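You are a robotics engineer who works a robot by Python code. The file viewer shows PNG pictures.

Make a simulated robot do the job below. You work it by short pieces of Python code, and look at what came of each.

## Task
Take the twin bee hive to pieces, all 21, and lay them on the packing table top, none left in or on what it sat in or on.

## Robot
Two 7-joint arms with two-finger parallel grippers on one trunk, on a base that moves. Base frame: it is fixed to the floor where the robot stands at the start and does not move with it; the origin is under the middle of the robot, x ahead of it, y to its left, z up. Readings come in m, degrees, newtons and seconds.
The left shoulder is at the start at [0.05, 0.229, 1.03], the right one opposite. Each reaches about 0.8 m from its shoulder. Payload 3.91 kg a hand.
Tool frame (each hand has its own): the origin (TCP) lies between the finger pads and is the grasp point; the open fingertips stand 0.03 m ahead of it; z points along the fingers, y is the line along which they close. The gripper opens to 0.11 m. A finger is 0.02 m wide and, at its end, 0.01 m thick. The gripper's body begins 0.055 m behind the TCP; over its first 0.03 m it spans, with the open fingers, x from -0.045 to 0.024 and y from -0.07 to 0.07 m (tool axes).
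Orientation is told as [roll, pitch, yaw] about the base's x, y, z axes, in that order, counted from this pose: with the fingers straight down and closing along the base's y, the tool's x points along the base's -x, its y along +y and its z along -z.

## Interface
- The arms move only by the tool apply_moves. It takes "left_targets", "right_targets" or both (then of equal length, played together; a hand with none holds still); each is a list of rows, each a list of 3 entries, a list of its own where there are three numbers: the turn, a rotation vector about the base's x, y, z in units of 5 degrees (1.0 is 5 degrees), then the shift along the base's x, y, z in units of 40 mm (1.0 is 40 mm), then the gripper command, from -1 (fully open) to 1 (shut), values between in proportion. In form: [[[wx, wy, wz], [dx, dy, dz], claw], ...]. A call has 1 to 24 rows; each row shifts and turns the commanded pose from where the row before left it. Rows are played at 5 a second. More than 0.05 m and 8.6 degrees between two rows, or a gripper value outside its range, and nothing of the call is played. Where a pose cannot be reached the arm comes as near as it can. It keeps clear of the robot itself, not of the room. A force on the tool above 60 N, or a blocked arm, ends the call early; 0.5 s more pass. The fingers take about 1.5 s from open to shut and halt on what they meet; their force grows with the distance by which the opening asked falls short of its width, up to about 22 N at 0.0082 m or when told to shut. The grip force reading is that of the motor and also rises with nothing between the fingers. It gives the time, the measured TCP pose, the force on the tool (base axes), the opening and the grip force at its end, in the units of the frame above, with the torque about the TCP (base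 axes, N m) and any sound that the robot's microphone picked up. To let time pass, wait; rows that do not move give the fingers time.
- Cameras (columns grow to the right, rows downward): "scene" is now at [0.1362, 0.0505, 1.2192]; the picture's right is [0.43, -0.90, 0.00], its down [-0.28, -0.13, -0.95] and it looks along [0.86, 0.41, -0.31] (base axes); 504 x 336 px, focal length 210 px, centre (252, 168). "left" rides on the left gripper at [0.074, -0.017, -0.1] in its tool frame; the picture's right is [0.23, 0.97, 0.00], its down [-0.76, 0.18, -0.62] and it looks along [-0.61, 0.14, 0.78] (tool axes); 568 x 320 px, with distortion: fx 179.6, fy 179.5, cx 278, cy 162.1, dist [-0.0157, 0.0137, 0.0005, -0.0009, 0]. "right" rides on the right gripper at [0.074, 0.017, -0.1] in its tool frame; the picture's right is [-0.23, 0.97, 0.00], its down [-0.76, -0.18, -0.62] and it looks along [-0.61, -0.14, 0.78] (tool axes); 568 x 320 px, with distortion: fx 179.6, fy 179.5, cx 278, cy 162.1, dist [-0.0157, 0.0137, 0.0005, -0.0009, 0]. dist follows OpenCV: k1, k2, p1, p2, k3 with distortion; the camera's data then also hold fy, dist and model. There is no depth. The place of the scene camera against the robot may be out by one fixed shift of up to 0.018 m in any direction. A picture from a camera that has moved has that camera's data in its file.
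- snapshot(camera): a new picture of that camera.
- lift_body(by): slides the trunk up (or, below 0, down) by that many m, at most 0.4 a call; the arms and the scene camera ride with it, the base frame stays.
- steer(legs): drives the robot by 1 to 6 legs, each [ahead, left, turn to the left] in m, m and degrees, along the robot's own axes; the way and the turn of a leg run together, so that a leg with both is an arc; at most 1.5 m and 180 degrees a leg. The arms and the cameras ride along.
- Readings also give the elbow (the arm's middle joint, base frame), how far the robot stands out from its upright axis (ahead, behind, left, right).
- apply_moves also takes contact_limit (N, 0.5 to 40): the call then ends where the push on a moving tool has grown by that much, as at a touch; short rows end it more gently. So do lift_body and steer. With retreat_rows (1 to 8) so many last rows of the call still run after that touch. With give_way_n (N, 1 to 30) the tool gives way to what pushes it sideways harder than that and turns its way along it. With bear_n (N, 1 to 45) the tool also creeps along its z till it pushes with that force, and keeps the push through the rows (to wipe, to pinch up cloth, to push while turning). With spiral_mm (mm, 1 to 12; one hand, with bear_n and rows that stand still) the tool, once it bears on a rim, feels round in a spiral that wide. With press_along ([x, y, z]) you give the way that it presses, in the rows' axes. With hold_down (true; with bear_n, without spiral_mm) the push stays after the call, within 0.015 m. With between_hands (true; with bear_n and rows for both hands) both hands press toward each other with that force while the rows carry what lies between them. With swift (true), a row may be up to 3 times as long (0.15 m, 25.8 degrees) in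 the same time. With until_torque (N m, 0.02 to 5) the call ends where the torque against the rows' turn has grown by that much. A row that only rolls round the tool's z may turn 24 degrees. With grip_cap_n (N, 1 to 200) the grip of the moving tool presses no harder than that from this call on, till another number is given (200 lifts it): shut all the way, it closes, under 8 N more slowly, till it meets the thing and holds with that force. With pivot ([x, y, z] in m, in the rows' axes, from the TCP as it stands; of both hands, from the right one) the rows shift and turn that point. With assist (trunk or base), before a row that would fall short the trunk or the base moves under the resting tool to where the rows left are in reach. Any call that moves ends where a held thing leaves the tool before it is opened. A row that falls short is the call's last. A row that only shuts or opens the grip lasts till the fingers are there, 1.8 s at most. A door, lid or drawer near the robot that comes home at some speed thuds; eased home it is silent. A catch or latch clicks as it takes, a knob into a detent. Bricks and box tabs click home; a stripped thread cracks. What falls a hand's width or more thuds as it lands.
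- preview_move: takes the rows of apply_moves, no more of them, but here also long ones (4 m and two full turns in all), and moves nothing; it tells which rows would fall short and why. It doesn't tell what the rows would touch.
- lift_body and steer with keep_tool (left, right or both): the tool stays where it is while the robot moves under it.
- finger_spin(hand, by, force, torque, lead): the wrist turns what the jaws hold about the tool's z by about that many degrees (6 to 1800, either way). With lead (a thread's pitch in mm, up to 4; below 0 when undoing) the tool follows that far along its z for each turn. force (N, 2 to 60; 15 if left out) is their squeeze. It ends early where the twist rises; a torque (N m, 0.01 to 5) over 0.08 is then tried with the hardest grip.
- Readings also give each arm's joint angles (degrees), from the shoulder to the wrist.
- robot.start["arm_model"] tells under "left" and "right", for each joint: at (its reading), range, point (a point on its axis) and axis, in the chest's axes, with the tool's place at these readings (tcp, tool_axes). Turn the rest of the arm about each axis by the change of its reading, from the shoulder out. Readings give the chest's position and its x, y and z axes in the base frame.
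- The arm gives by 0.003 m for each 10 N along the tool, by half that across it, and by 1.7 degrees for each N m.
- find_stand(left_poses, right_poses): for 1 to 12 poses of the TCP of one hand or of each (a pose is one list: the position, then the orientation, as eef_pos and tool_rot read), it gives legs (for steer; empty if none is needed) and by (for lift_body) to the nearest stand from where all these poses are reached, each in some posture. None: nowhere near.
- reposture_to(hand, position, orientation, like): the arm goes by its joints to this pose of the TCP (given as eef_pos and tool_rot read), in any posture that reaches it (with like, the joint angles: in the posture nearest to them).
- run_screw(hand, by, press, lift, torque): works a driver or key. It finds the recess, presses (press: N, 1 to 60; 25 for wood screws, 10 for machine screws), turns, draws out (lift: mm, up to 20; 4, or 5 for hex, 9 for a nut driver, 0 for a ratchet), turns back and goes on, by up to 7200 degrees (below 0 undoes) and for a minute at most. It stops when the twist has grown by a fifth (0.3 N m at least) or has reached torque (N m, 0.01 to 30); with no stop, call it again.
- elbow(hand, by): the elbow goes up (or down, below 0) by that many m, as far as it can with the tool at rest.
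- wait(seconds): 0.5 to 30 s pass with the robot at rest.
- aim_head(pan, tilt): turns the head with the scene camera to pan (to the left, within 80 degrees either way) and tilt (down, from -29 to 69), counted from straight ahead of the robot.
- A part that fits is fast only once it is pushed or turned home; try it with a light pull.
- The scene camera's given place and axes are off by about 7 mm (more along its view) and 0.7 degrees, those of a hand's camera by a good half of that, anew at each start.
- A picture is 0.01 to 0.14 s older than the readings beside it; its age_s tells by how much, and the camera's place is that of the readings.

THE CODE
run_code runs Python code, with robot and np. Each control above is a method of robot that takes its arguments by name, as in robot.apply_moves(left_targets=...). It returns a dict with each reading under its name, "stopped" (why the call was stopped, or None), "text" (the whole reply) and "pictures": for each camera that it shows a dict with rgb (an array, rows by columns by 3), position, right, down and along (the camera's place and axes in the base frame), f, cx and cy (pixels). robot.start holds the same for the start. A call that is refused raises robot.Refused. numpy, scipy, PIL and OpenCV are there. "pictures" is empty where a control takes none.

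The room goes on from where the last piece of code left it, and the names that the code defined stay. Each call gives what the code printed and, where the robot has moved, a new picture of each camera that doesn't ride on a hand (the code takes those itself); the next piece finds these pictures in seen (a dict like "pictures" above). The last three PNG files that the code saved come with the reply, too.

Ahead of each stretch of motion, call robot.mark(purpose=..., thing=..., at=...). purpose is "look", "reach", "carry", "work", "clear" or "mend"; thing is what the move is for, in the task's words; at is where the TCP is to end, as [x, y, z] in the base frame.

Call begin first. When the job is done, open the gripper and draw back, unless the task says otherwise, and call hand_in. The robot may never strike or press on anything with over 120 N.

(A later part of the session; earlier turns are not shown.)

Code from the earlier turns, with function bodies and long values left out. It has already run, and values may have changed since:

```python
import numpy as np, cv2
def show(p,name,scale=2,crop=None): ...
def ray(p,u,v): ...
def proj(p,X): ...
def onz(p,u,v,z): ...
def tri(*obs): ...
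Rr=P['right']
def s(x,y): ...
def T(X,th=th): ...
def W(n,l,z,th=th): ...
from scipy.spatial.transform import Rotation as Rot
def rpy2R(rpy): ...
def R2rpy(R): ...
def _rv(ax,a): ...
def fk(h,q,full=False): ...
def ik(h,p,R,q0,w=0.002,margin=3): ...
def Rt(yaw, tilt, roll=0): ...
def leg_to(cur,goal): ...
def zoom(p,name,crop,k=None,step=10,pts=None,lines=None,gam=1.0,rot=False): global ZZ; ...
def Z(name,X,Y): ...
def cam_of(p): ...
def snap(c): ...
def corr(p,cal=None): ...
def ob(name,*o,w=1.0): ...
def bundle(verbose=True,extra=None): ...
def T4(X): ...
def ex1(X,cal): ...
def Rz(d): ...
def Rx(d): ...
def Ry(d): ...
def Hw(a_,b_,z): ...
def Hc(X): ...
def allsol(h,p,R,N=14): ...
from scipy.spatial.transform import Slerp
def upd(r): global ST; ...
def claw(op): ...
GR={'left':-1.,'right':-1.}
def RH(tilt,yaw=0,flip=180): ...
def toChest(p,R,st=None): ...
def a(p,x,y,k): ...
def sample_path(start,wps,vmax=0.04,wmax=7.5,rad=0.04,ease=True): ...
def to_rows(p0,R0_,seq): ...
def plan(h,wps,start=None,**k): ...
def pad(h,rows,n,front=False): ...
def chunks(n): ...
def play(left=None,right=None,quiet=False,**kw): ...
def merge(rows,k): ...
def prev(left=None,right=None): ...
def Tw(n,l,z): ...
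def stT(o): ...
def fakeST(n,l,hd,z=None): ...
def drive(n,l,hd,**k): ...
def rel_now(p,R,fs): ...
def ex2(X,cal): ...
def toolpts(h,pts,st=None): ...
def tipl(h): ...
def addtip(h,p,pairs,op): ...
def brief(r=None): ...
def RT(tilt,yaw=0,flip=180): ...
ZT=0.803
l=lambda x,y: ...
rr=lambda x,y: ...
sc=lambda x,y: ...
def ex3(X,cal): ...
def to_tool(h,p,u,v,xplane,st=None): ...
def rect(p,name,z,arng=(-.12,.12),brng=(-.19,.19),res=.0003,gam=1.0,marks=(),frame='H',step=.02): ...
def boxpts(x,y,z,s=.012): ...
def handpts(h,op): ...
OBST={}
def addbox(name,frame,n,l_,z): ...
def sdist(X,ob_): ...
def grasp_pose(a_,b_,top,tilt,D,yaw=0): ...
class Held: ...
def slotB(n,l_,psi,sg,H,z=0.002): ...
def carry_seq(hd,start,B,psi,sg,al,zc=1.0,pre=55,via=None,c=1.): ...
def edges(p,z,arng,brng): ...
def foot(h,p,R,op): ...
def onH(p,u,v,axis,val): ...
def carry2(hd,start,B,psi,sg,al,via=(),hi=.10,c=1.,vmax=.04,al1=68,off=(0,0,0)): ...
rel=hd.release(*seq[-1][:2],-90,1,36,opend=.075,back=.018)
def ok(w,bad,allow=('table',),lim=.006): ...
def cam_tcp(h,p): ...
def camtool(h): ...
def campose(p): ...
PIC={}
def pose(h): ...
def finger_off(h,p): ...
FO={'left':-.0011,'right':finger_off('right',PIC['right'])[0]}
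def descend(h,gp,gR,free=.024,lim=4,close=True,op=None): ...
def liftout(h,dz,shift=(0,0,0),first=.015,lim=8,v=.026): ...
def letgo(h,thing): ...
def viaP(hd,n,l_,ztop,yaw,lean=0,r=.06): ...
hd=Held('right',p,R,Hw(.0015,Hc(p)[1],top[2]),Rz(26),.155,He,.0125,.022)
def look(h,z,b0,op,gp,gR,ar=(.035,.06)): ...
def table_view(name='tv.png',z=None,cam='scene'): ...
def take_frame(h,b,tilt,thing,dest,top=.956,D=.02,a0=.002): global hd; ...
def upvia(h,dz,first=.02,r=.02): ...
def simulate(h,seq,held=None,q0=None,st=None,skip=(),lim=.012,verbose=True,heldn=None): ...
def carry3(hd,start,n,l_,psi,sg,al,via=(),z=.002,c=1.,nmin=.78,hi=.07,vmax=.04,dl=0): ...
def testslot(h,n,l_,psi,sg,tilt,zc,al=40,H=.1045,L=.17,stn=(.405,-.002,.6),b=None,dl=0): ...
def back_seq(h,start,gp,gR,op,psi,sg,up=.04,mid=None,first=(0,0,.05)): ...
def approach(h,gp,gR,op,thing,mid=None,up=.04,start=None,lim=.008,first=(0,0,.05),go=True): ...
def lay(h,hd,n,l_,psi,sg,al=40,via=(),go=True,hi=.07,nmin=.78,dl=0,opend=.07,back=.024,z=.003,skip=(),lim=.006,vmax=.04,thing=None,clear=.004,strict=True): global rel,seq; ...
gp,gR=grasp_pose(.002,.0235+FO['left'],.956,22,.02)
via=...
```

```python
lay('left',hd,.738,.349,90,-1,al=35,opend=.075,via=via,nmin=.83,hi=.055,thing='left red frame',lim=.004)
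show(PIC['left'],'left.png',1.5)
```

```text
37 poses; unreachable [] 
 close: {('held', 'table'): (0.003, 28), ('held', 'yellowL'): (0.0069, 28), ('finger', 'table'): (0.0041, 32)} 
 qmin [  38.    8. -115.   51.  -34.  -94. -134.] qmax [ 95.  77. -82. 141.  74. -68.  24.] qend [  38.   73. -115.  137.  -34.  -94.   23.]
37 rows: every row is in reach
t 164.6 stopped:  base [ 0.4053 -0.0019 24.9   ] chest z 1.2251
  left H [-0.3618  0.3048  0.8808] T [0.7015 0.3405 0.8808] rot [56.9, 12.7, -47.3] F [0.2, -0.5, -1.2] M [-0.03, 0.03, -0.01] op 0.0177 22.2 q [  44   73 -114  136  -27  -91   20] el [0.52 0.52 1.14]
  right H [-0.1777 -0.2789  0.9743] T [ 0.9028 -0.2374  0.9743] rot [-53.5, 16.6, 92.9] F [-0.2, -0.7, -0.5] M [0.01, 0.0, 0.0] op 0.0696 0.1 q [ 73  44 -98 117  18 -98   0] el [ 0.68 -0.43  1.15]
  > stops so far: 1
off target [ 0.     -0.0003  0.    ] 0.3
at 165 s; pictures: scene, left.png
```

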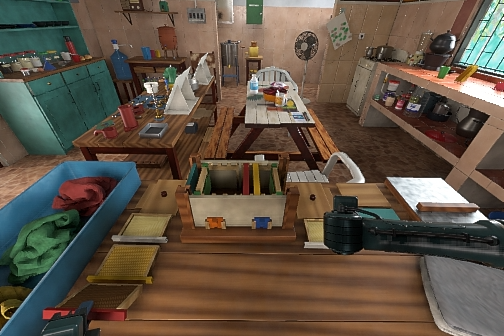

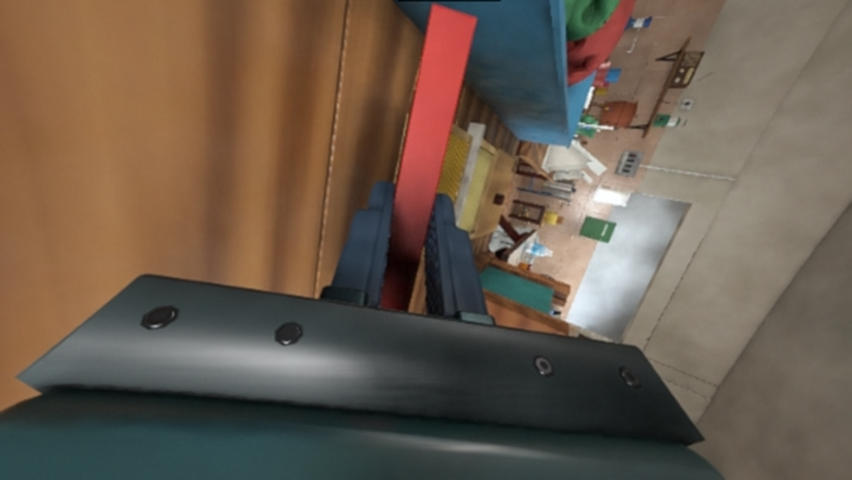

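```python
letgo('left','left red frame')
addbox('redL','T',(.686,.793),(.262,.435),(ZT,ZT+.019))
zc=1.226
testslot('left',.857,.175,90,-1,16,zc,H=.1254,L=.155,b=.158);testslot('left',.73,.19,90,-1,16,zc,H=.1,L=.122,b=.123,al=35);testslot('left',.73,.185,60,-1,16,zc,H=.1,L=.122,b=.123,al=35);testslot('left',.73,.18,0,-1,16,zc,H=.1,L=.122,b=.123)
def back_seq(h,start,gp,gR,op,psi,sg,up=.04,mid=None,first=(0,0,.05)):
    p,R,c=start;sl=Slerp([0,1],Rot.from_matrix([R,gR]));pg=gp+[0,0,up]
    m=np.array(mid) if mid is not None else np.r_[(p[:2]*.75+pg[:2]*.25),max(pg[2]+.03,1.04)]
    F_=[] if first is None else np.atleast_2d(first)
    w=[dict(p=p+np.array(f_),R=sl([0.0,.12][k] if len(F_)>1 else .06).as_matrix(),r=[.012,.05][k] if len(F_)>1 else .03,v=[.02,.04][k] if len(F_)>1 else .03) for k,f_ in enumerate(F_)]
    return sample_path(start,w+[dict(p=m,R=sl(.5).as_matrix(),r=.07,c=claw(op)),dict(p=pg+[0,0,.022],R=sl(.96).as_matrix(),r=.02),dict(p=pg,R=gR,v=.016,c=claw(op))],ease=False,wmax=8.2)
gp,gR=grasp_pose(.002,.1585+FO['left'],.961,16,.022)
if approach('left',gp,gR,.026,'left end wall',mid=Tw(.91,.27,1.05),start=rel[-1],first=[Tw(.005,0,.025),Tw(.12,0,.07)]):
    look('left',.961,.1585,.026,gp,gR);table_view()
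```

```text
release: None [-0.2, 0.6, -0.6] ['stops so far: 1']
left 0.857 0.175 90 -1 zc 1.226 bad [] {('held', 'post11'): (0.0093, 4), ('held', 'post-11'): (-0.0061, 8), ('held', 'hivebody'): (0.0113, 10), ('held', 'floor'): (-0.0009, 21), ('held', 'yellowL'): (0.0055, 21), ('held', 'whiteL'): (0.0095, 22)} 
    qmin [  30.   20.  -82.   53.  -16. -110. -152.] qmax [ 84.  40. -52. 127.  63. -82.  -5.] qend [ 30.  40. -82. 125. -16. -99.  -5.] wrist [0.63 0.12 0.99]
left 0.73 0.19 90 -1 zc 1.226 bad [] {('held', 'redL'): (0.011, 23)} 
    qmin [  18.   16.  -95.   52.  -41. -112. -149.] qmax [ 85.  45. -50. 142.  62. -82.   4.] qend [  18.   45.  -95.  135.  -41. -108.    3.] wrist [0.51 0.13 0.98]
left 0.73 0.185 60 -1 zc 1.226 bad [(13, 0.004), (14, 0.016)] {} 
    qmin [ -53.  -21.  -65.   52.    0. -105. -150.] qmax [ 85.  54.  10. 142.  66. -38. -63.] qend [ -53.  -13.   10.  138.   40.  -38. -150.] wrist [0.51 0.25 0.98]
left 0.73 0.18 0 -1 zc 1.226 bad [(26, 0.001), (27, 0.002)] {('finger', 'redL'): (-0.0002, 27)} 
    qmin [ -24.   16.  -65.   52.   57. -100. -170.] qmax [  85.   80.    3.  130.  107.  -24. -119.] qend [ -24.   47.    3.  116.   90.  -60. -170.] wrist [0.67 0.39 0.99]
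17 poses; unreachable [] 
 close: {} 
 qmin [  42.   24. -117.   55.  -33.  -94. -146.] qmax [ 90.  79. -93. 142.  82. -67.  21.] qend [  88.   24.  -93.   55.   82.  -72. -146.]
18 rows: every row is in reach
t 171.0 stopped:  base [ 0.4053 -0.0019 24.9   ] chest z 1.2326
  left H [-0.0014  0.1572  1.0111] T [1.0661 0.2036 1.0111] rot [-0.1, 15.4, -154.2] F [-0.4, 0.7, -0.6] M [0.04, 0.02, 0.01] op 0.0259 0.1 q [  88   23  -94   54   83  -72 -146] el [0.74 0.34 1.22]
  right H [-0.1776 -0.2787  0.9743] T [ 0.9029 -0.2373  0.9743] rot [-53.5, 16.6, 92.9] F [-0.1, -0.7, -0.2] M [0.0, 0.01, 0.02] op 0.0696 0.2 q [ 72  44 -99 116  17 -98   1] el [ 0.68 -0.43  1.16]
  > stops so far: 1
tcp [-0.0041  0.158   1.0114] [  -0.2   15.4 -154.2] finger (0.0005, 0.0457) edges [197.1, 166.3, 151.5, 130.7]
at 171 s; pictures: scene, rect.png, tv.png
```

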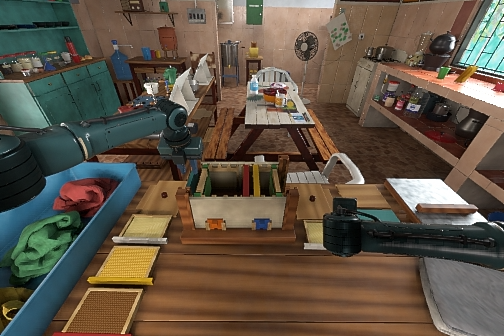

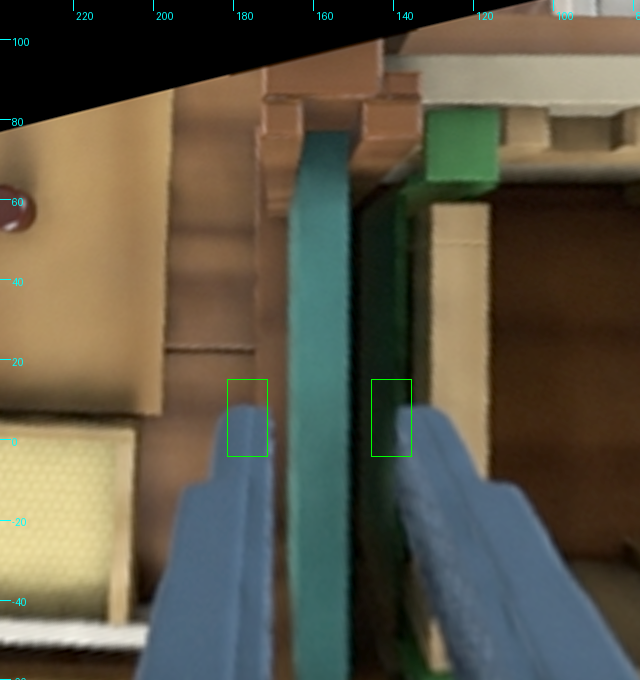

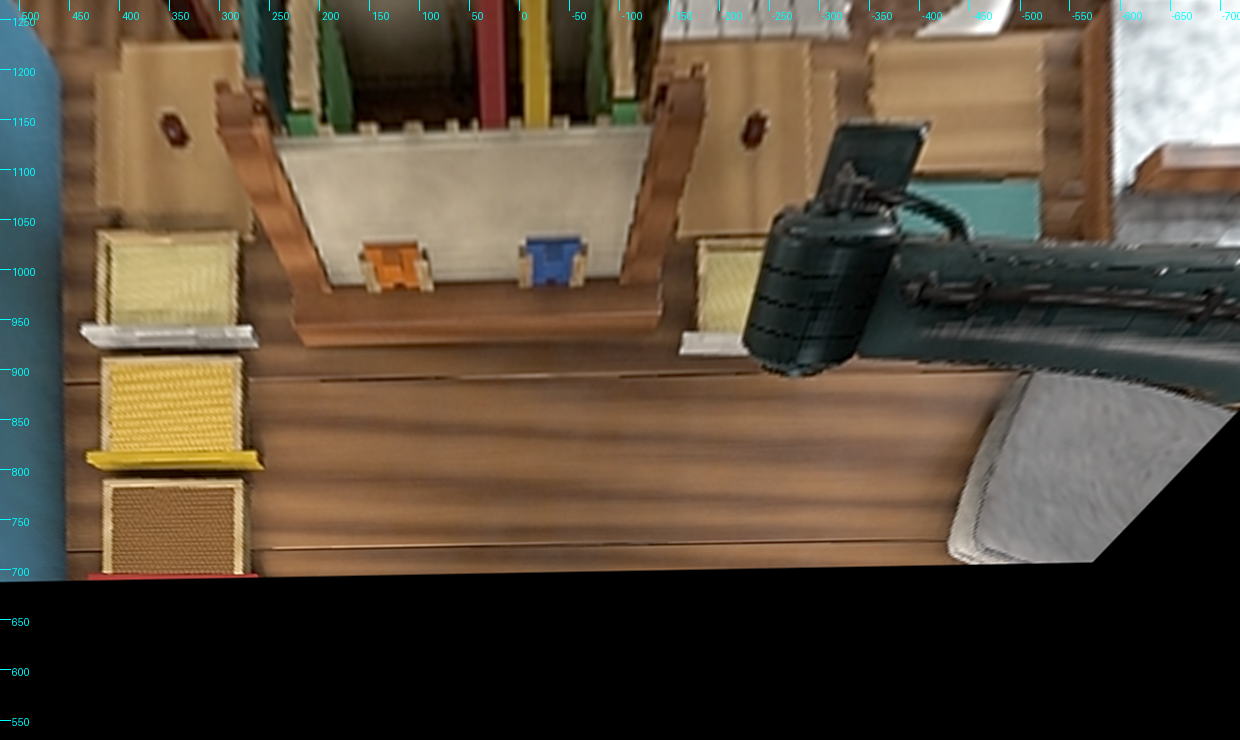

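```python
gp,gR=grasp_pose(.001,.158+.0003,.9595,16,.022)
if descend('left',gp,gR):
    p0,R0_=pose('left');hd=Held('left',p0,R0_,Hw(.001,Hc(p0)[1],.9595),Rz(26),.155,.1254,.0125,.022)
    robot.mark(purpose='carry',thing='left end wall',at=list(Tw(.81,.165,.9)))
    if liftout('left',.175):
        via=[viaP(hd,.93,.215,1.135,30,-6,r=.03),viaP(hd,.84,.21,1.09,62,-18,r=.05)]
        lay('left',hd,.847,.17,90,-1,via=via,hi=.055,thing='left end wall',lim=.006)
        show(PIC['left'],'left.png',1.5)
```

```text
t 174.1 stopped:  base [ 0.4053 -0.0019 24.9   ] chest z 1.2325
  left H [-0.0023  0.1577  0.9683] T [1.0652 0.2041 0.9683] rot [0.5, 16.3, -154.1] F [-0.3, 0.1, -0.6] M [-0.02, 0.0, 0.0] op 0.0115 22.1 q [  84   23  -94   53   80  -67 -146] el [0.75 0.33 1.2 ]
  right H [-0.1777 -0.2789  0.9743] T [ 0.9028 -0.2374  0.9743] rot [-53.5, 16.6, 92.9] F [-0.6, -1.4, -0.4] M [0.01, -0.02, 0.0] op 0.0696 0.0 q [ 72  44 -99 116  17 -98   1] el [ 0.68 -0.43  1.16]
  > stops so far: 1
12 rows: every row is in reach
F [-0.3, -0.2, -1.1]
t 177.4 stopped:  base [ 0.4053 -0.0019 24.9   ] chest z 1.2272
  left H [-0.001   0.1576  1.1436] T [1.0664 0.204  1.1436] rot [0.5, 16.2, -154.1] F [-0.1, 0.2, -2.0] M [-0.03, 0.01, 0.01] op 0.0115 21.6 q [ 101   22  -91   51   88  -84 -150] el [0.75 0.33 1.28]
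  right H [-0.1777 -0.279   0.9743] T [ 0.9028 -0.2376  0.9743] rot [-53.5, 16.6, 92.9] F [0.0, 0.6, -0.6] M [0.01, -0.01, -0.02] op 0.0696 0.1 q [ 72  44 -98 117  18 -98   1] el [ 0.68 -0.43  1.15]
  > stops so far: 1
29 poses; unreachable [] 
 close: {('held', 'yellowL'): (0.0105, 18), ('held', 'floor'): (0.0134, 16), ('held', 'table'): (0.003, 18), ('finger', 'table'): (0.0039, 24)} 
 qmin [  64.   27. -121.   60.    3. -105. -142.] qmax [104.  52. -91. 129.  88. -85.  26.] qend [  64.   33. -121.  126.    3. -105.   26.]
29 rows: every row is in reach
t 181.6 stopped:  base [ 0.4053 -0.0019 24.9   ] chest z 1.229
  left H [-0.2584  0.1273  0.8973] T [0.8101 0.1662 0.8973] rot [51.1, 10.4, -53.3] F [0.2, 0.4, -0.9] M [-0.04, 0.03, 0.01] op 0.0115 22.1 q [  71   33 -118  123   11  -99   23] el [0.71 0.38 1.13]
  right H [-0.1777 -0.2781  0.974 ] T [ 0.9028 -0.2367  0.974 ] rot [-53.5, 16.6, 92.9] F [-0.1, -0.5, -0.9] M [0.03, 0.03, 0.02] op 0.0696 0.0 q [ 72  44 -98 116  17 -98   1] el [ 0.68 -0.43  1.16]
  > stops so far: 1
off target [ 0.0005 -0.0016  0.0002] 0.5
at 182 s; pictures: scene, left.png
```

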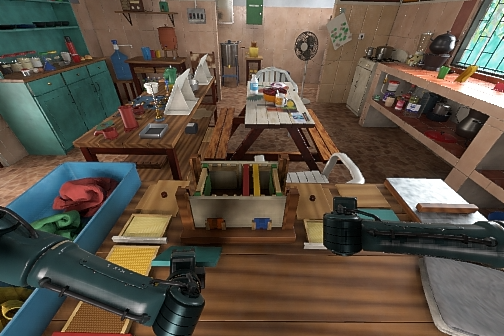

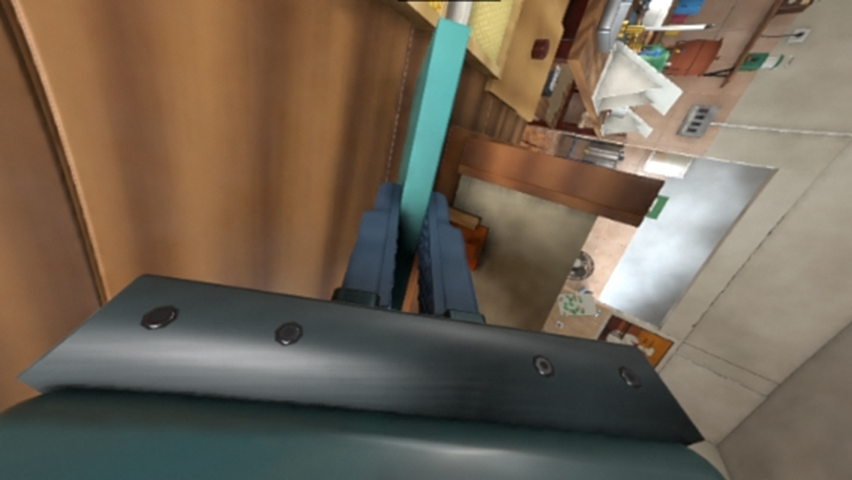

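```python
letgo('left','left end wall')
addbox('endL','T',(.785,.915),(.09,.248),(ZT,ZT+.013))
gp,gR=grasp_pose(.0015,.1235+FO['left'],.955,16,.02)
if approach('left',gp,gR,.03,'left feeder insert',mid=Tw(.88,.19,1.05),start=rel[-1],first=Tw(.015,0,.05)):
    look('left',.955,.1235,.03,gp,gR);table_view()
```

```text
release: None [-0.7, 0.8, -0.9] ['stops so far: 1']
14 poses; unreachable [] 
 close: {} 
 qmin [  71.   19. -122.   54.    9. -104. -142.] qmax [ 107.   48. -108.  134.   93.  -60.   24.] qend [  94.   19. -108.   54.   93.  -66. -142.]
14 rows: every row is in reach
t 187.8 stopped:  base [ 0.4053 -0.0019 24.9   ] chest z 1.2284
  left H [-0.0018  0.123   1.0057] T [1.0667 0.1694 1.0057] rot [0.2, 16.0, -153.6] F [0.8, -0.8, 0.5] M [0.02, -0.02, -0.01] op 0.0304 0.0 q [  94   18 -110   53   95  -65 -142] el [0.75 0.31 1.25]
  right H [-0.1777 -0.278   0.974 ] T [ 0.9027 -0.2365  0.974 ] rot [-53.5, 16.6, 92.9] F [-0.1, 0.1, -0.1] M [0.03, 0.0, 0.0] op 0.0696 0.1 q [ 72  44 -98 116  17 -98   1] el [ 0.68 -0.43  1.16]
  > stops so far: 1
tcp [-0.0029  0.124   1.0058] [   0.    16.  -153.7] finger (0.0009, 0.0514) edges [135.9, 130.3, 115.3]
at 188 s; pictures: scene, rect.png, tv.png
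```

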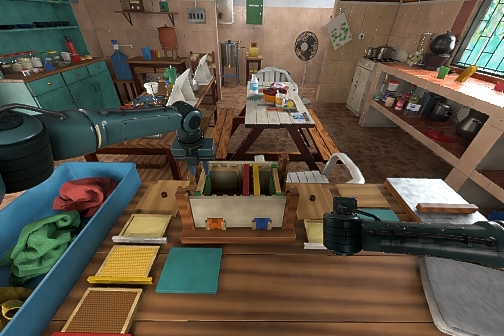

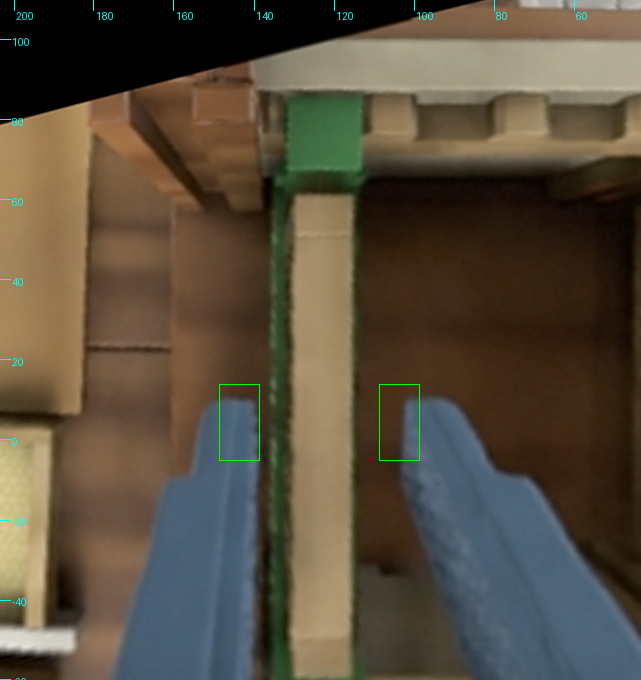

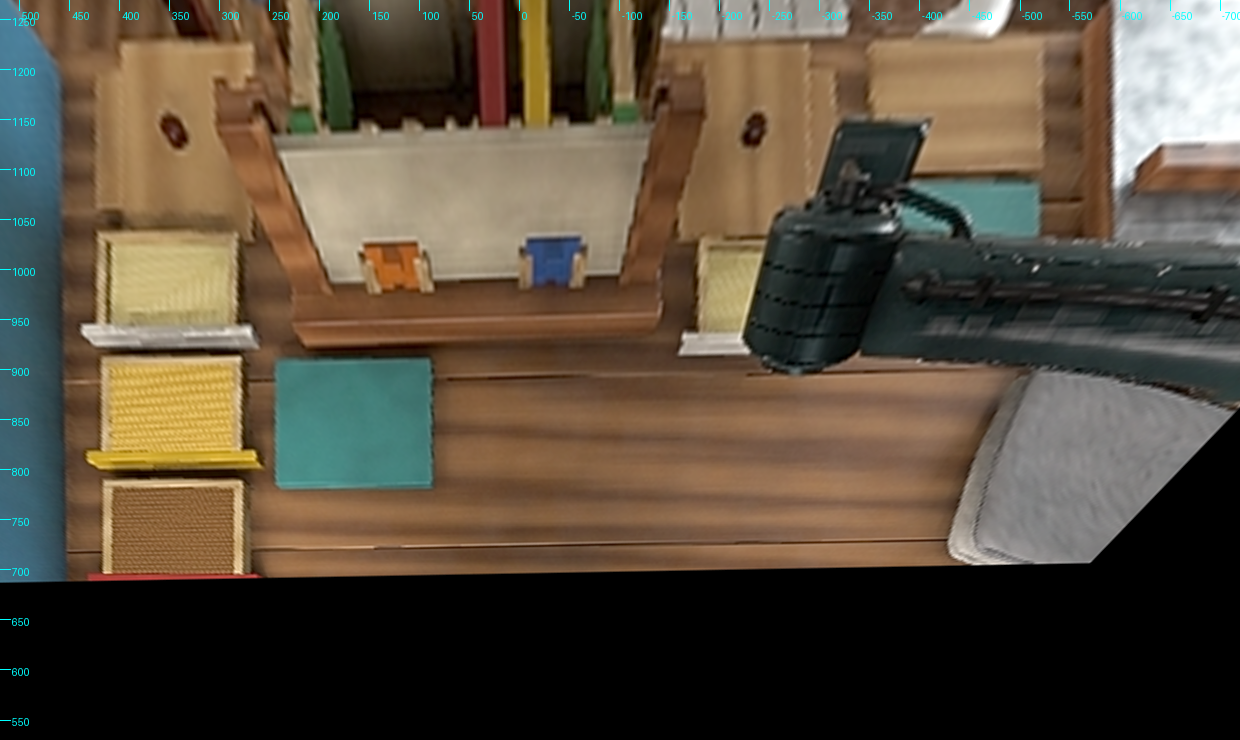

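```python
gp,gR=grasp_pose(.001,.1228+.0005,.955,16,.02)
if descend('left',gp,gR):
    p0,R0_=pose('left');La=PIC['left'];G0=(p0,R0_)
    robot.mark(purpose='carry',thing='left feeder insert',at=list(Tw(.70,.18,.88)))
    r=play(left=plan('left',[dict(p=p0+[0,0,.035],v=.008)]))
    pose('left');zoom(La,'a.png',(170,0,400,230),3);zoom(PIC['left'],'b.png',(170,0,400,230),3);Sp=snap('scene');zoom(Sp,'s.png',(160,120,280,240),7,gam=.7)
```

```text
t 190.8 stopped:  base [ 0.4053 -0.0019 24.9   ] chest z 1.2271
  left H [-0.0048  0.1214  0.9671] T [1.0638 0.1678 0.9671] rot [-0.1, 16.3, -154.1] F [0.0, 0.4, -0.1] M [0.02, -0.02, 0.0] op 0.0127 22.4 q [  92   17 -113   52   95  -61 -142] el [0.75 0.31 1.23]
  right H [-0.1778 -0.2781  0.974 ] T [ 0.9027 -0.2367  0.974 ] rot [-53.5, 16.6, 92.9] F [1.0, -0.6, 0.6] M [-0.02, 0.01, 0.03] op 0.0696 0.1 q [ 72  44 -98 116  18 -98   1] el [ 0.68 -0.43  1.15]
  > stops so far: 1
t 192.3 stopped:  base [ 0.4053 -0.0019 24.9   ] chest z 1.2271
  left H [-0.0051  0.1218  1.0014] T [1.0634 0.1682 1.0014] rot [-0.1, 16.3, -154.1] F [0.3, -0.4, -1.0] M [0.02, 0.0, 0.02] op 0.0127 22.7 q [  95   18 -111   54   96  -64 -142] el [0.76 0.31 1.25]
  right H [-0.1778 -0.2781  0.974 ] T [ 0.9027 -0.2367  0.974 ] rot [-53.5, 16.6, 92.9] F [-0.5, -0.2, 0.3] M [-0.01, 0.03, -0.04] op 0.0696 0.1 q [ 72  44 -98 116  18 -98   1] el [ 0.68 -0.43  1.15]
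  > stops so far: 1
a.png k 3 (690, 690)
b.png k 3 (690, 690)
s.png k 7 (840, 840)
at 192 s; pictures: scene, a.png, b.png, s.png
```

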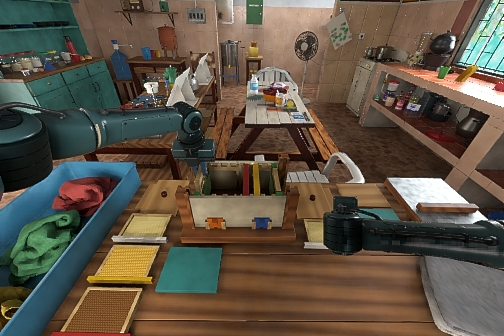

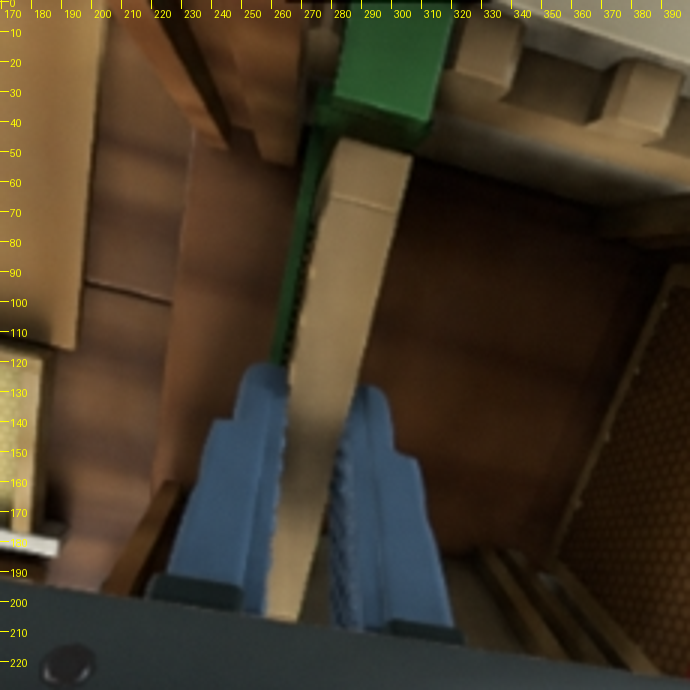

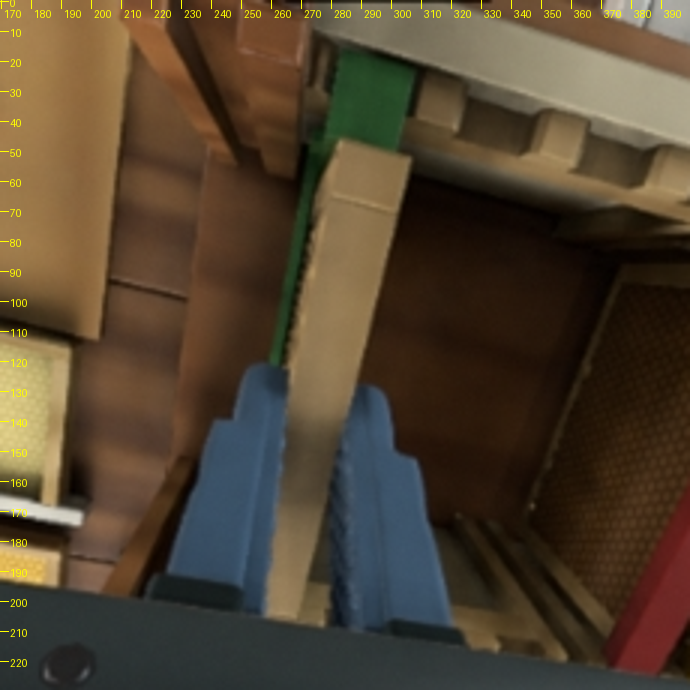

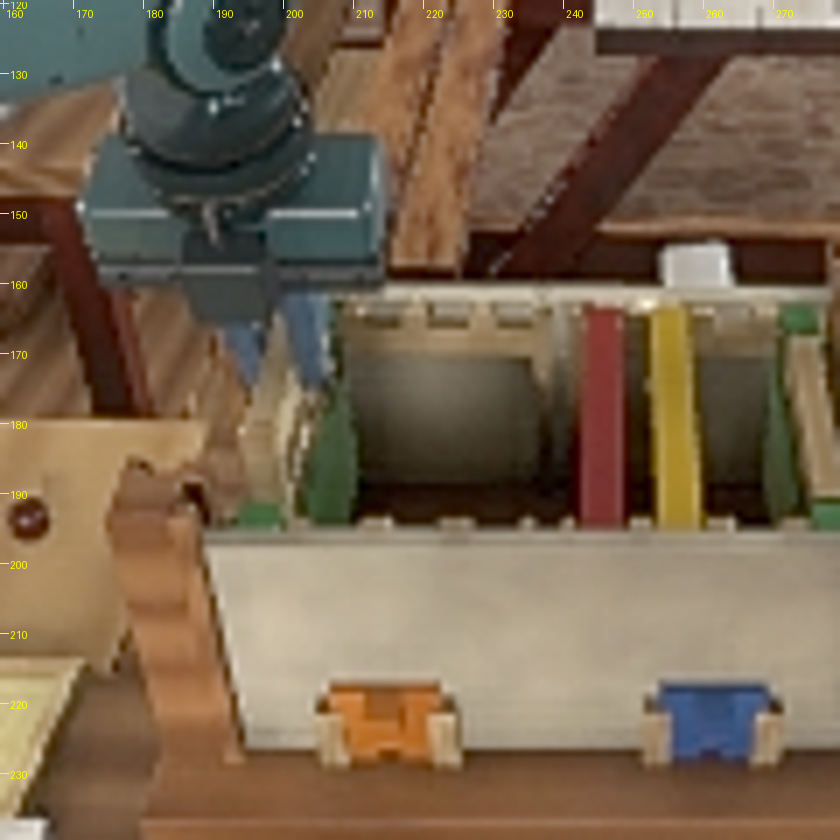

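```python
p,R=pose('left')
r=play(left=plan('left',[dict(p=G0[0]+[0,0,.148],v=.028)]))
Sp=snap('scene');zoom(Sp,'s.png',(150,110,250,210),9,gam=.8);p,R=pose('left');print(Hc(p));pose('right');show(PIC['right'],'right.png',2)
```

```text
t 193.8 stopped:  base [ 0.4053 -0.0019 24.9   ] chest z 1.2272
  left H [-0.0028  0.1196  1.1123] T [1.0658 0.166  1.1123] rot [-0.1, 16.2, -154.2] F [0.6, 0.2, 0.3] M [0.02, -0.04, -0.02] op 0.0127 21.9 q [ 105   18 -109   52  101  -74 -145] el [0.75 0.31 1.3 ]
  right H [-0.1778 -0.2781  0.9743] T [ 0.9027 -0.2366  0.9743] rot [-53.5, 16.6, 92.9] F [-0.6, -0.7, 0.4] M [0.02, 0.03, 0.0] op 0.0696 0.0 q [ 72  44 -98 116  18 -98   1] el [ 0.68 -0.43  1.16]
  > stops so far: 1
s.png k 9 (900, 900)
[-0.0033  0.123   1.1147]
at 194 s; pictures: scene, s.png, right.png
```

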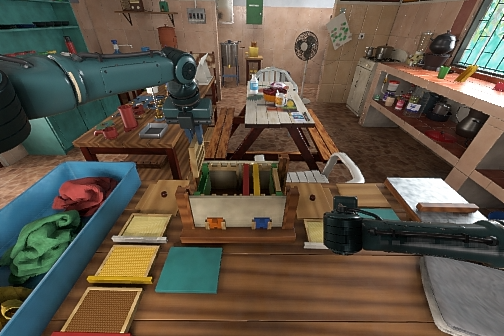

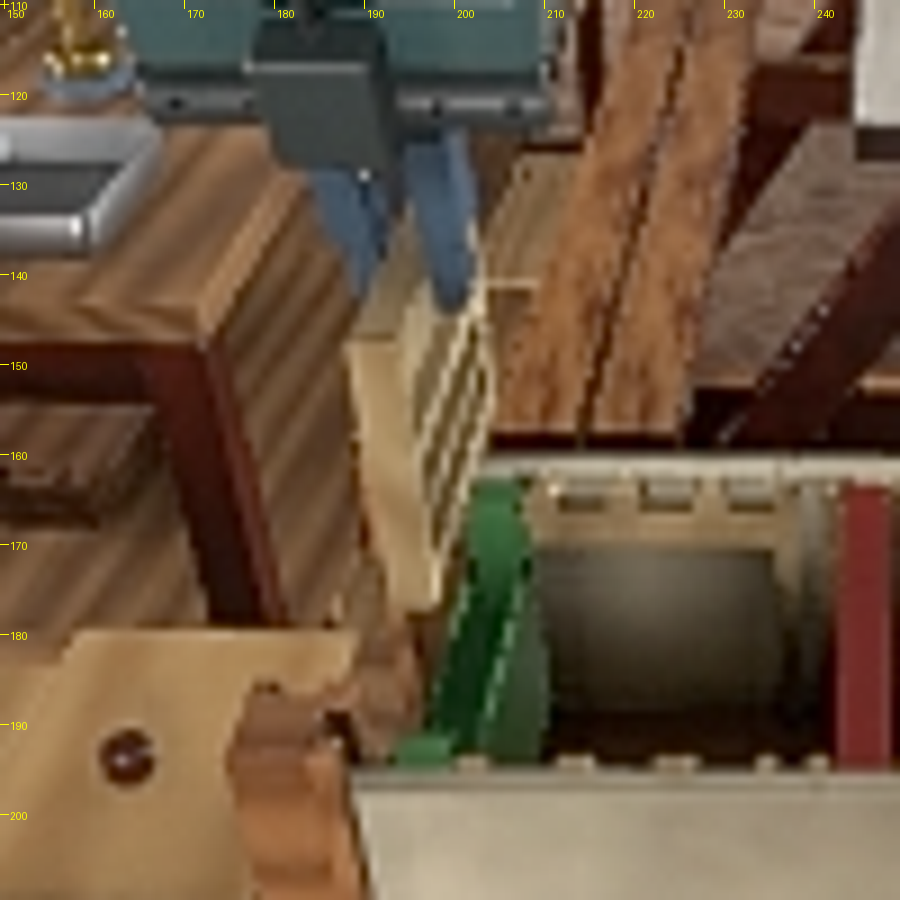

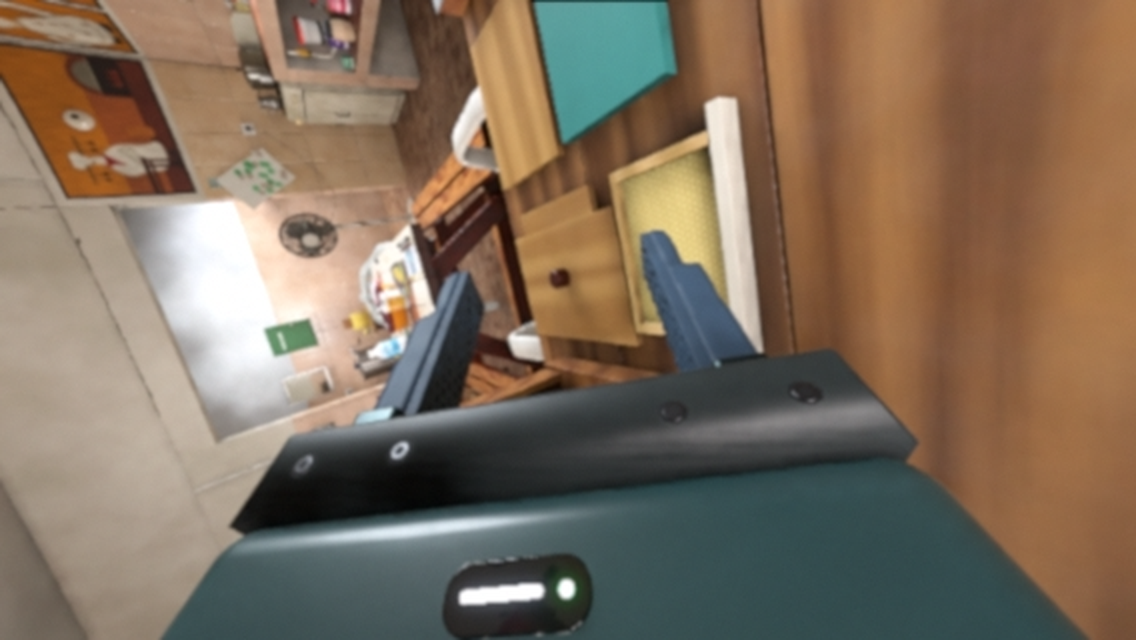

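```python
top=onH(*Z('s.png',370,340),0,-.059);bot=onH(*Z('s.png',413,612),0,-.059);print(top,bot,top[2]-bot[2])
Hl=float(top[2]-bot[2])
OBST.pop('endL');addbox('endL','T',(.785,.912),(.089,.245),(ZT,ZT+.013))
hd=Held('left',p,R,Hw(.001,Hc(p)[1],top[2]),Rz(26),.122,Hl,.0145,.02)
via=[viaP(hd,.92,.20,1.11,30,-6,r=.03),viaP(hd,.84,.215,1.05,62,-22,r=.05)]
lay('left',hd,.768-Hl/2,.187,90,-1,al=35,opend=.075,via=via,nmin=.815,hi=.045,dl=.01,thing='left feeder insert',go=False)
```

```text
[-0.059   0.1203  1.1021] [-0.059   0.1216  1.0021] 0.10000000000000009
30 poses; unreachable [(17, np.float64(0.004), np.float64(1.9)), (18, np.float64(0.009), np.float64(4.0)), (19, np.float64(0.01), np.float64(4.6)), (20, np.float64(0.011), np.float64(4.8))] 
 close: {('held', 'post-11'): (0.0133, 5), ('held', 'redL'): (0.014, 19), ('held', 'table'): (0.003, 21), ('held', 'endL'): (0.0089, 21), ('finger', 'table'): (0.0041, 25)} 
 qmin [  20.   16. -145.   61.  -41. -113. -137.] qmax [ 119.   51. -102.  141.  100.  -71.   60.] qend [  20.   43. -102.  136.  -41. -113.    5.]
30 rows: left hand would fall short: row 10, 11, 12, 13, 14, 15 (row 10: joint 3, 6 at its end (1 is at the shoulder); short by 0.021 m and 2.0 degrees; no clear posture reaches the last pose from here; it does with the base -0.071 m ahead and 0.071 to the left; it does with the tool turned by [-18.0, 23.0, 5.0] degrees about the base axes; with assist the robot looks for a place from which the rows are in reach)
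NOT RUN False
at 194 s; pictures: scene
```

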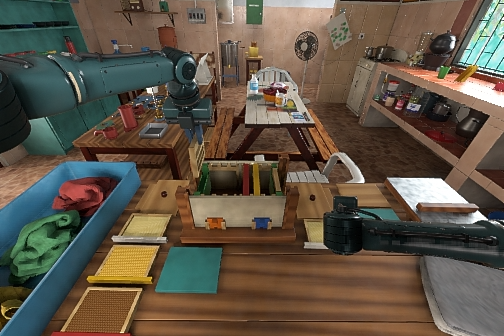

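```python
for psi,al,ll in ((0,40,.15),(0,48,.15),(8,42,.15)):
    via=[viaP(hd,.92,.19,1.11,psi*.3,-8,r=.03),viaP(hd,.82,.20,1.04,psi*.7,-24,r=.05)]
    print(psi,al);lay('left',hd,.705,ll,psi,-1,al=al,via=via,nmin=.74,hi=.05,dl=.01,thing='left feeder insert',go=False)
```

```text
0 40
25 poses; unreachable [] 
 close: {('held', 'post-11'): (0.0111, 4), ('held', 'table'): (0.003, 15), ('finger', 'table'): (0.0044, 22), ('finger', 'redL'): (0.0145, 23)} 
 qmin [  84.   23. -145.   62.   -1.  -74. -141.] qmax [ 114.   78. -109.  136.  100.    9.  -56.] qend [  89.   78. -145.  122.   -1.    9.  -56.]
25 rows: every row is in reach
NOT RUN True
0 48
26 poses; unreachable [] 
 close: {('held', 'post-11'): (0.0114, 4), ('held', 'table'): (0.003, 15), ('finger', 'table'): (0.0042, 21)} 
 qmin [  68.   23. -145.   62.   36.  -74. -141.] qmax [ 114.   77. -109.  139.  100.   -5.  -94.] qend [  92.   77. -145.  127.   67.   -6. -124.]
26 rows: every row is in reach
NOT RUN True
8 42
25 poses; unreachable [] 
 close: {('held', 'post-11'): (0.0107, 4), ('held', 'endL'): (0.0113, 15), ('held', 'table'): (0.003, 15), ('finger', 'table'): (0.0045, 22)} 
 qmin [  49.   23. -125.   62.    5.  -74. -141.] qmax [ 115.   83. -105.  140.  100.   -2.  -63.] qend [  68.   83. -125.  128.   10.   -2.  -68.]
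25 rows: every row is in reach
NOT RUN True
at 194 s; pictures: scene
```

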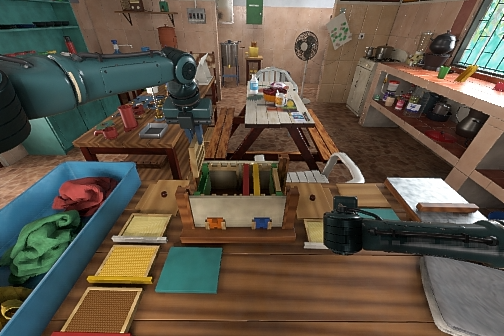

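```python
via=[viaP(hd,.92,.19,1.112,0,-6,r=.03),viaP(hd,.82,.20,1.05,0,-18,r=.05)]
lay('left',hd,.705,.155,0,-1,al=50,via=via,nmin=.74,hi=.05,dl=.01,opend=.06,back=.021,thing='left feeder insert')
show(PIC['left'],'left.png',1.5)
```

```text
26 poses; unreachable [] 
 close: {('held', 'post-11'): (0.014, 4), ('held', 'table'): (0.003, 15), ('finger', 'table'): (0.0039, 21)} 
 qmin [  70.   22. -145.   62.   35.  -74. -141.] qmax [ 115.   76. -109.  140.  100.   -7.  -94.] qend [  92.   76. -145.  127.   55.   -7. -113.]
26 rows: every row is in reach
t 197.4 stopped:  base [ 0.4053 -0.0019 24.9   ] chest z 1.2281
  left H [-0.3676  0.1342  0.8951] T [0.7007 0.1698 0.8951] rot [40.7, 12.6, -145.5] F [0.0, 0.8, -0.5] M [0.01, -0.01, -0.01] op 0.0127 22.5 q [  76   74 -124  133   40  -19  -94] el [0.55 0.52 1.19]
  right H [-0.1778 -0.2781  0.974 ] T [ 0.9027 -0.2367  0.974 ] rot [-53.5, 16.6, 92.9] F [0.5, -0.5, 0.5] M [-0.01, -0.03, 0.0] op 0.0696 0.0 q [ 72  44 -98 116  18 -98   1] el [ 0.68 -0.43  1.15]
  > stops so far: 1
off target [-0.0004 -0.0002 -0.0022] 0.3
at 197 s; pictures: scene, left.png
```

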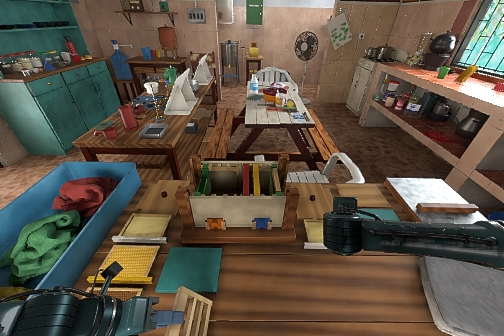

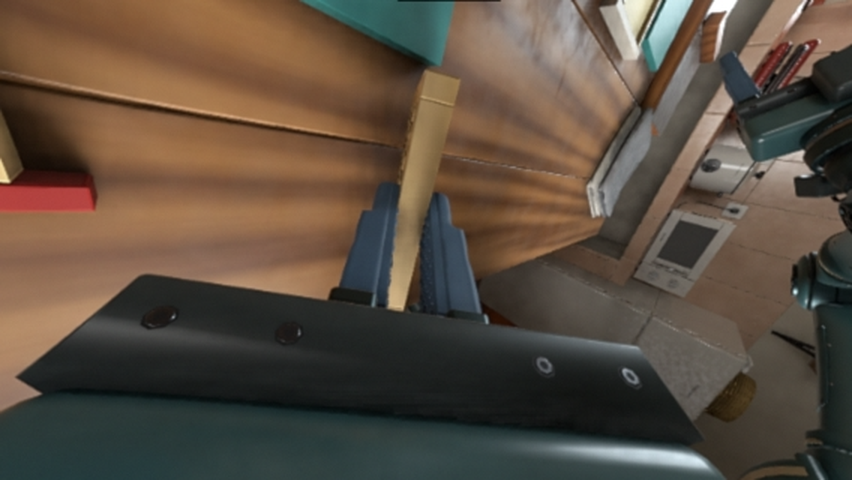

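```python
def letgo(h,thing):
    robot.mark(purpose='clear',thing=thing,at=list(rel[-1][0]))
    p,R=pose(h)
    rows=[[[0,0,0],[0,0,0],rel[0][2]]]+to_rows(p,R,rel[1:])
    r=play(**{h:rows},quiet=True);print('release:',r['stopped'],r[h+'_wrist_force'],r['text'].split('head pan')[1].split('\n')[1:])
    return not r['stopped']
def goto(h,wps,thing,purpose='reach',start=None,go=True,lim=.008,at=None,held=None,skip=(),strict=False,**k):
    global last
    p,R=start[:2] if start else pose(h)
    sq=sample_path((p,R,GR[h]),wps,**k);last=sq
    qs,w,bad=simulate(h,sq,held,lim=.015,skip=skip)
    rows=to_rows(p,R,sq);o=prev(**{h:rows})
    if not(go and 'every row is in reach' in o['text'] and ok(w,bad if strict else [],lim=lim)):print('NOT RUN');return False
    robot.mark(purpose=purpose,thing=thing,at=list(at if at is not None else sq[-1][0]))
    r=play(**{h:rows});return not r['stopped']
letgo('left','left feeder insert')
addbox('ladL','T',(.643,.767),(.10,.207),(ZT,ZT+.015))
p,R=rel[-1][:2];sl=Slerp([0,1],Rot.from_matrix([R,RH(62)]))
if goto('left',[dict(p=p+Tw(.01,0,.04),R=sl(.08).as_matrix(),v=.025,r=.02),dict(p=Tw(.82,.17,.92),R=sl(.6).as_matrix(),r=.05),dict(p=Hw(-.175,.0715,.885),R=RH(62),c=claw(.03),v=.03)],'orange entrance slide',start=rel[-1],at=Hw(-.135,.0715,.87)):
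    pose('left');Lg=PIC['left'];zoom(Lg,'lg.png',(200,30,380,200),6,gam=.8);Sg=snap('scene');zoom(Sg,'sg.png',(180,190,300,260),10)
```

```text
release: None [-0.3, -0.9, 0.8] ['stops so far: 1']
11 poses; unreachable [] 
 close: {} 
 qmin [  68.   30. -145.  108.   -7.  -79. -112.] qmax [  95.   81. -115.  135.   54.  -10.  -66.] qend [  68.   30. -116.  108.   -7.  -79.  -66.]
11 rows: every row is in reach
t 202.9 stopped:  base [ 0.4053 -0.0019 24.9   ] chest z 1.2282
  left H [-0.1739  0.0712  0.8864] T [0.8962 0.1126 0.8864] rot [1.5, 61.9, -152.6] F [0.7, -0.1, -0.6] M [0.0, -0.01, -0.03] op 0.0304 0.1 q [  66   31 -112  108   -8  -79  -68] el [0.7  0.38 1.11]
  right H [-0.1778 -0.2779  0.9741] T [ 0.9026 -0.2365  0.9741] rot [-53.5, 16.6, 92.9] F [-0.3, -0.5, -0.1] M [-0.01, 0.0, 0.0] op 0.0696 0.0 q [ 72  44 -98 116  18 -98   1] el [ 0.68 -0.43  1.15]
  > stops so far: 1
lg.png k 6 (1080, 1020)
sg.png k 10 (1200, 700)
at 203 s; pictures: scene, lg.png, sg.png
```

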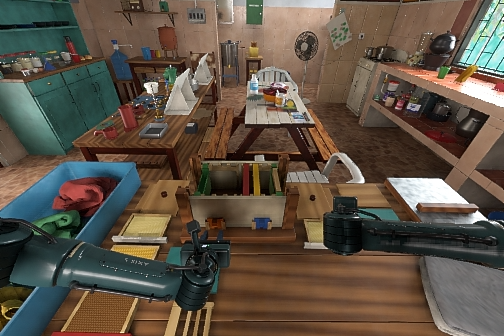

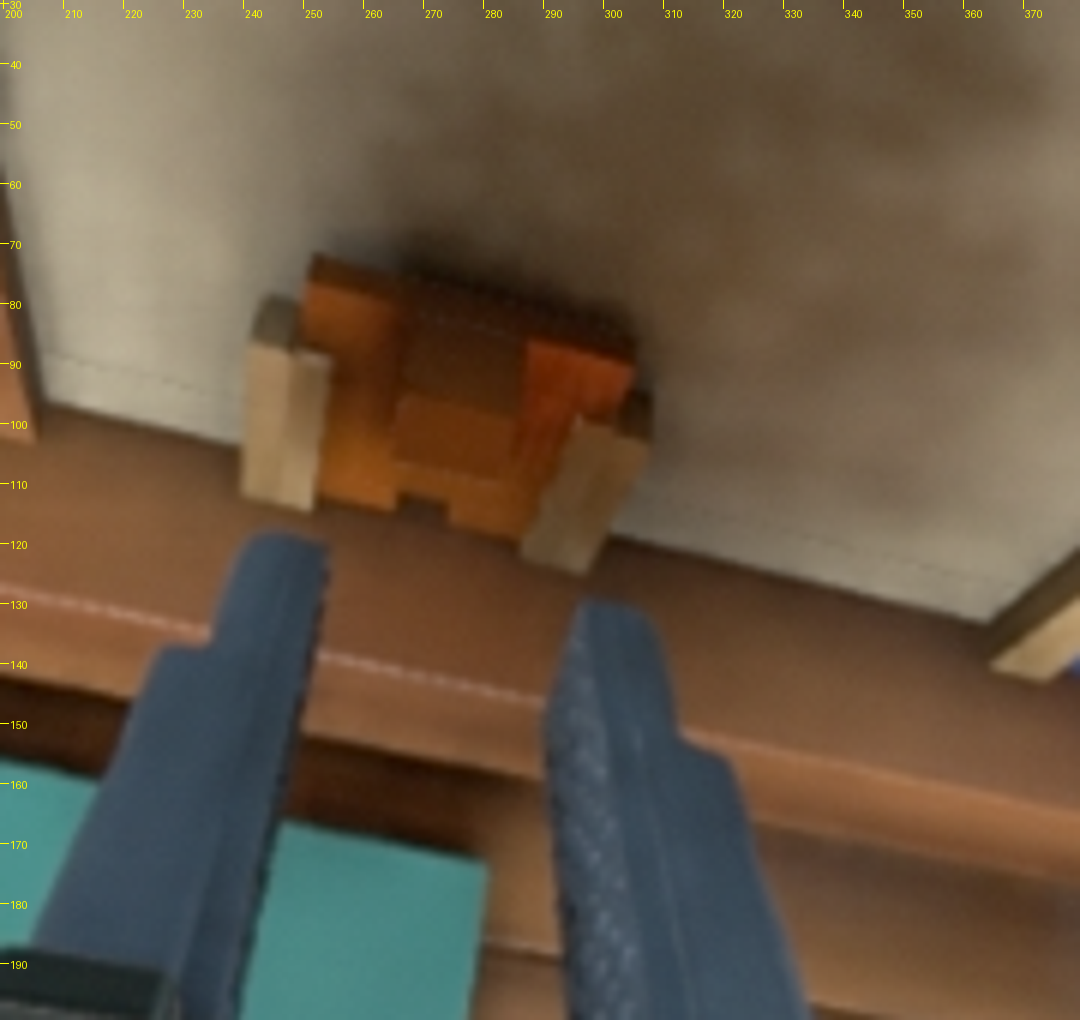

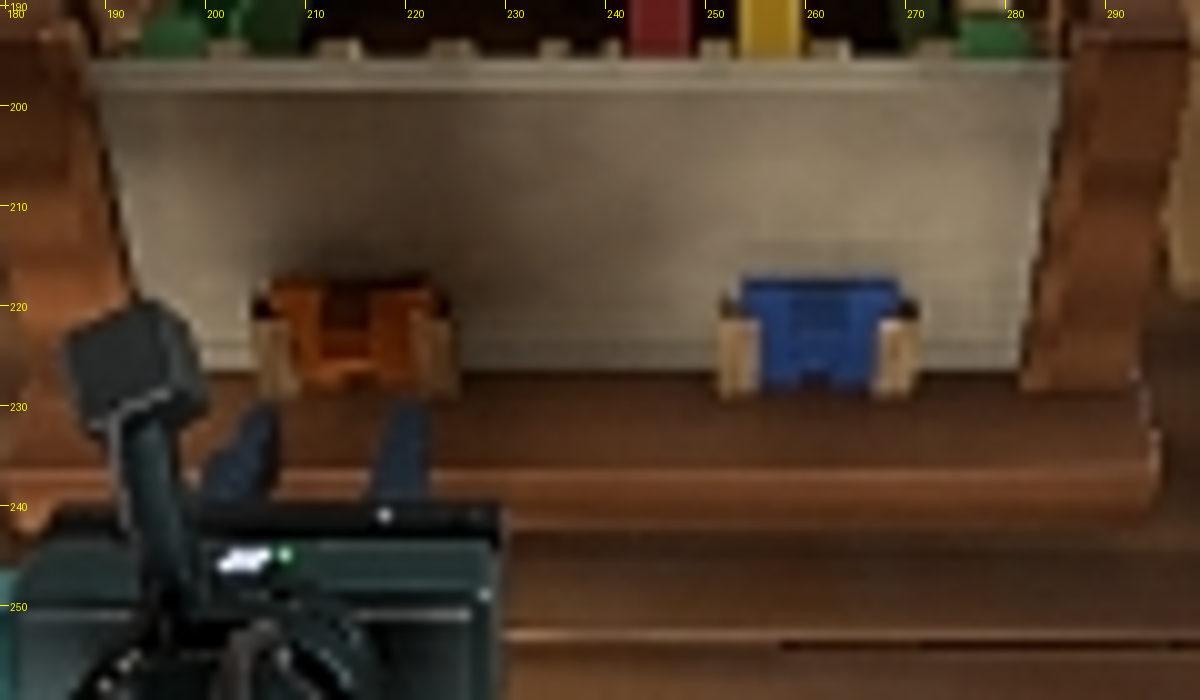

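```python
def cz(name,x,y):
    p,u,v=Z(name,x,y);return (corr(p),u,v)
def cr(x,y):return (corr(Rr),420+x/6-.5,130+y/6-.5)
for nm,o in dict(kTL=[cz('lg.png',397,395),cz('s17.png',383,669),cr(522,325)],kTR=[cz('lg.png',517,415),cz('s17.png',435,669),cr(478,348)],kBL=[cz('lg.png',393,458),cz('s17.png',384,700),cr(495,308)],kBR=[cz('lg.png',508,482),cz('s17.png',435,700),cr(448,330)],
  plateTL=[cz('lg.png',306,283),cz('s17.png',346,640),cr(570,338)],plateTR=[cz('lg.png',633,366),cz('s17.png',487,640),cr(432,378)],railTL=[cz('lg.png',247,342),cz('s17.png',331,668)],railTin=[cz('lg.png',331,358),cz('s17.png',367,668)],railBL=[cz('lg.png',240,493),cz('s17.png',337,738)]).items():
    X,e=tri(*o);print(nm,Hc(X),e)
print('on floor z .832',[Hc(onz(*cz('lg.png',x,y),.832)) for x,y in [(240,493),(313,513),(520,557),(585,577),(396,511),(45,403),(990,625)]])
```

```text
kTL [-0.1125  0.0828  0.8734] [0.0005, 0.0006, 0.001]
kTR [-0.115   0.0649  0.8775] [0.0009, 0.0015, 0.0007]
kBL [-0.1167  0.0818  0.8643] [0.0011, 0.001, 0.0001]
kBR [-0.1185  0.0639  0.8672] [0.0009, 0.0017, 0.0009]
plateTL [-0.098   0.0972  0.8757] [0.0013, 0.0015, 0.0017]
plateTR [-0.1004  0.0488  0.8772] [0.0011, 0.0015, 0.001]
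railTL [-0.0774  0.1102  0.8407] [0.0003, 0.0003]
railTin [-0.0856  0.0946  0.8494] [0.0009, 0.0009]
railBL [-0.0959  0.1072  0.8224] [0.0001, 0.0001]
on floor z .832 [array([-0.1034,  0.1059,  0.832 ]), array([-0.1041,  0.0927,  0.832 ]), array([-0.1034,  0.0542,  0.832 ]), array([-0.1046,  0.0415,  0.832 ]), array([-0.0995,  0.0782,  0.832 ]), array([-0.0936,  0.1423,  0.832 ]), array([-0.0936, -0.0441,  0.832 ])]
at 203 s; pictures: none, as the robot has not moved
```

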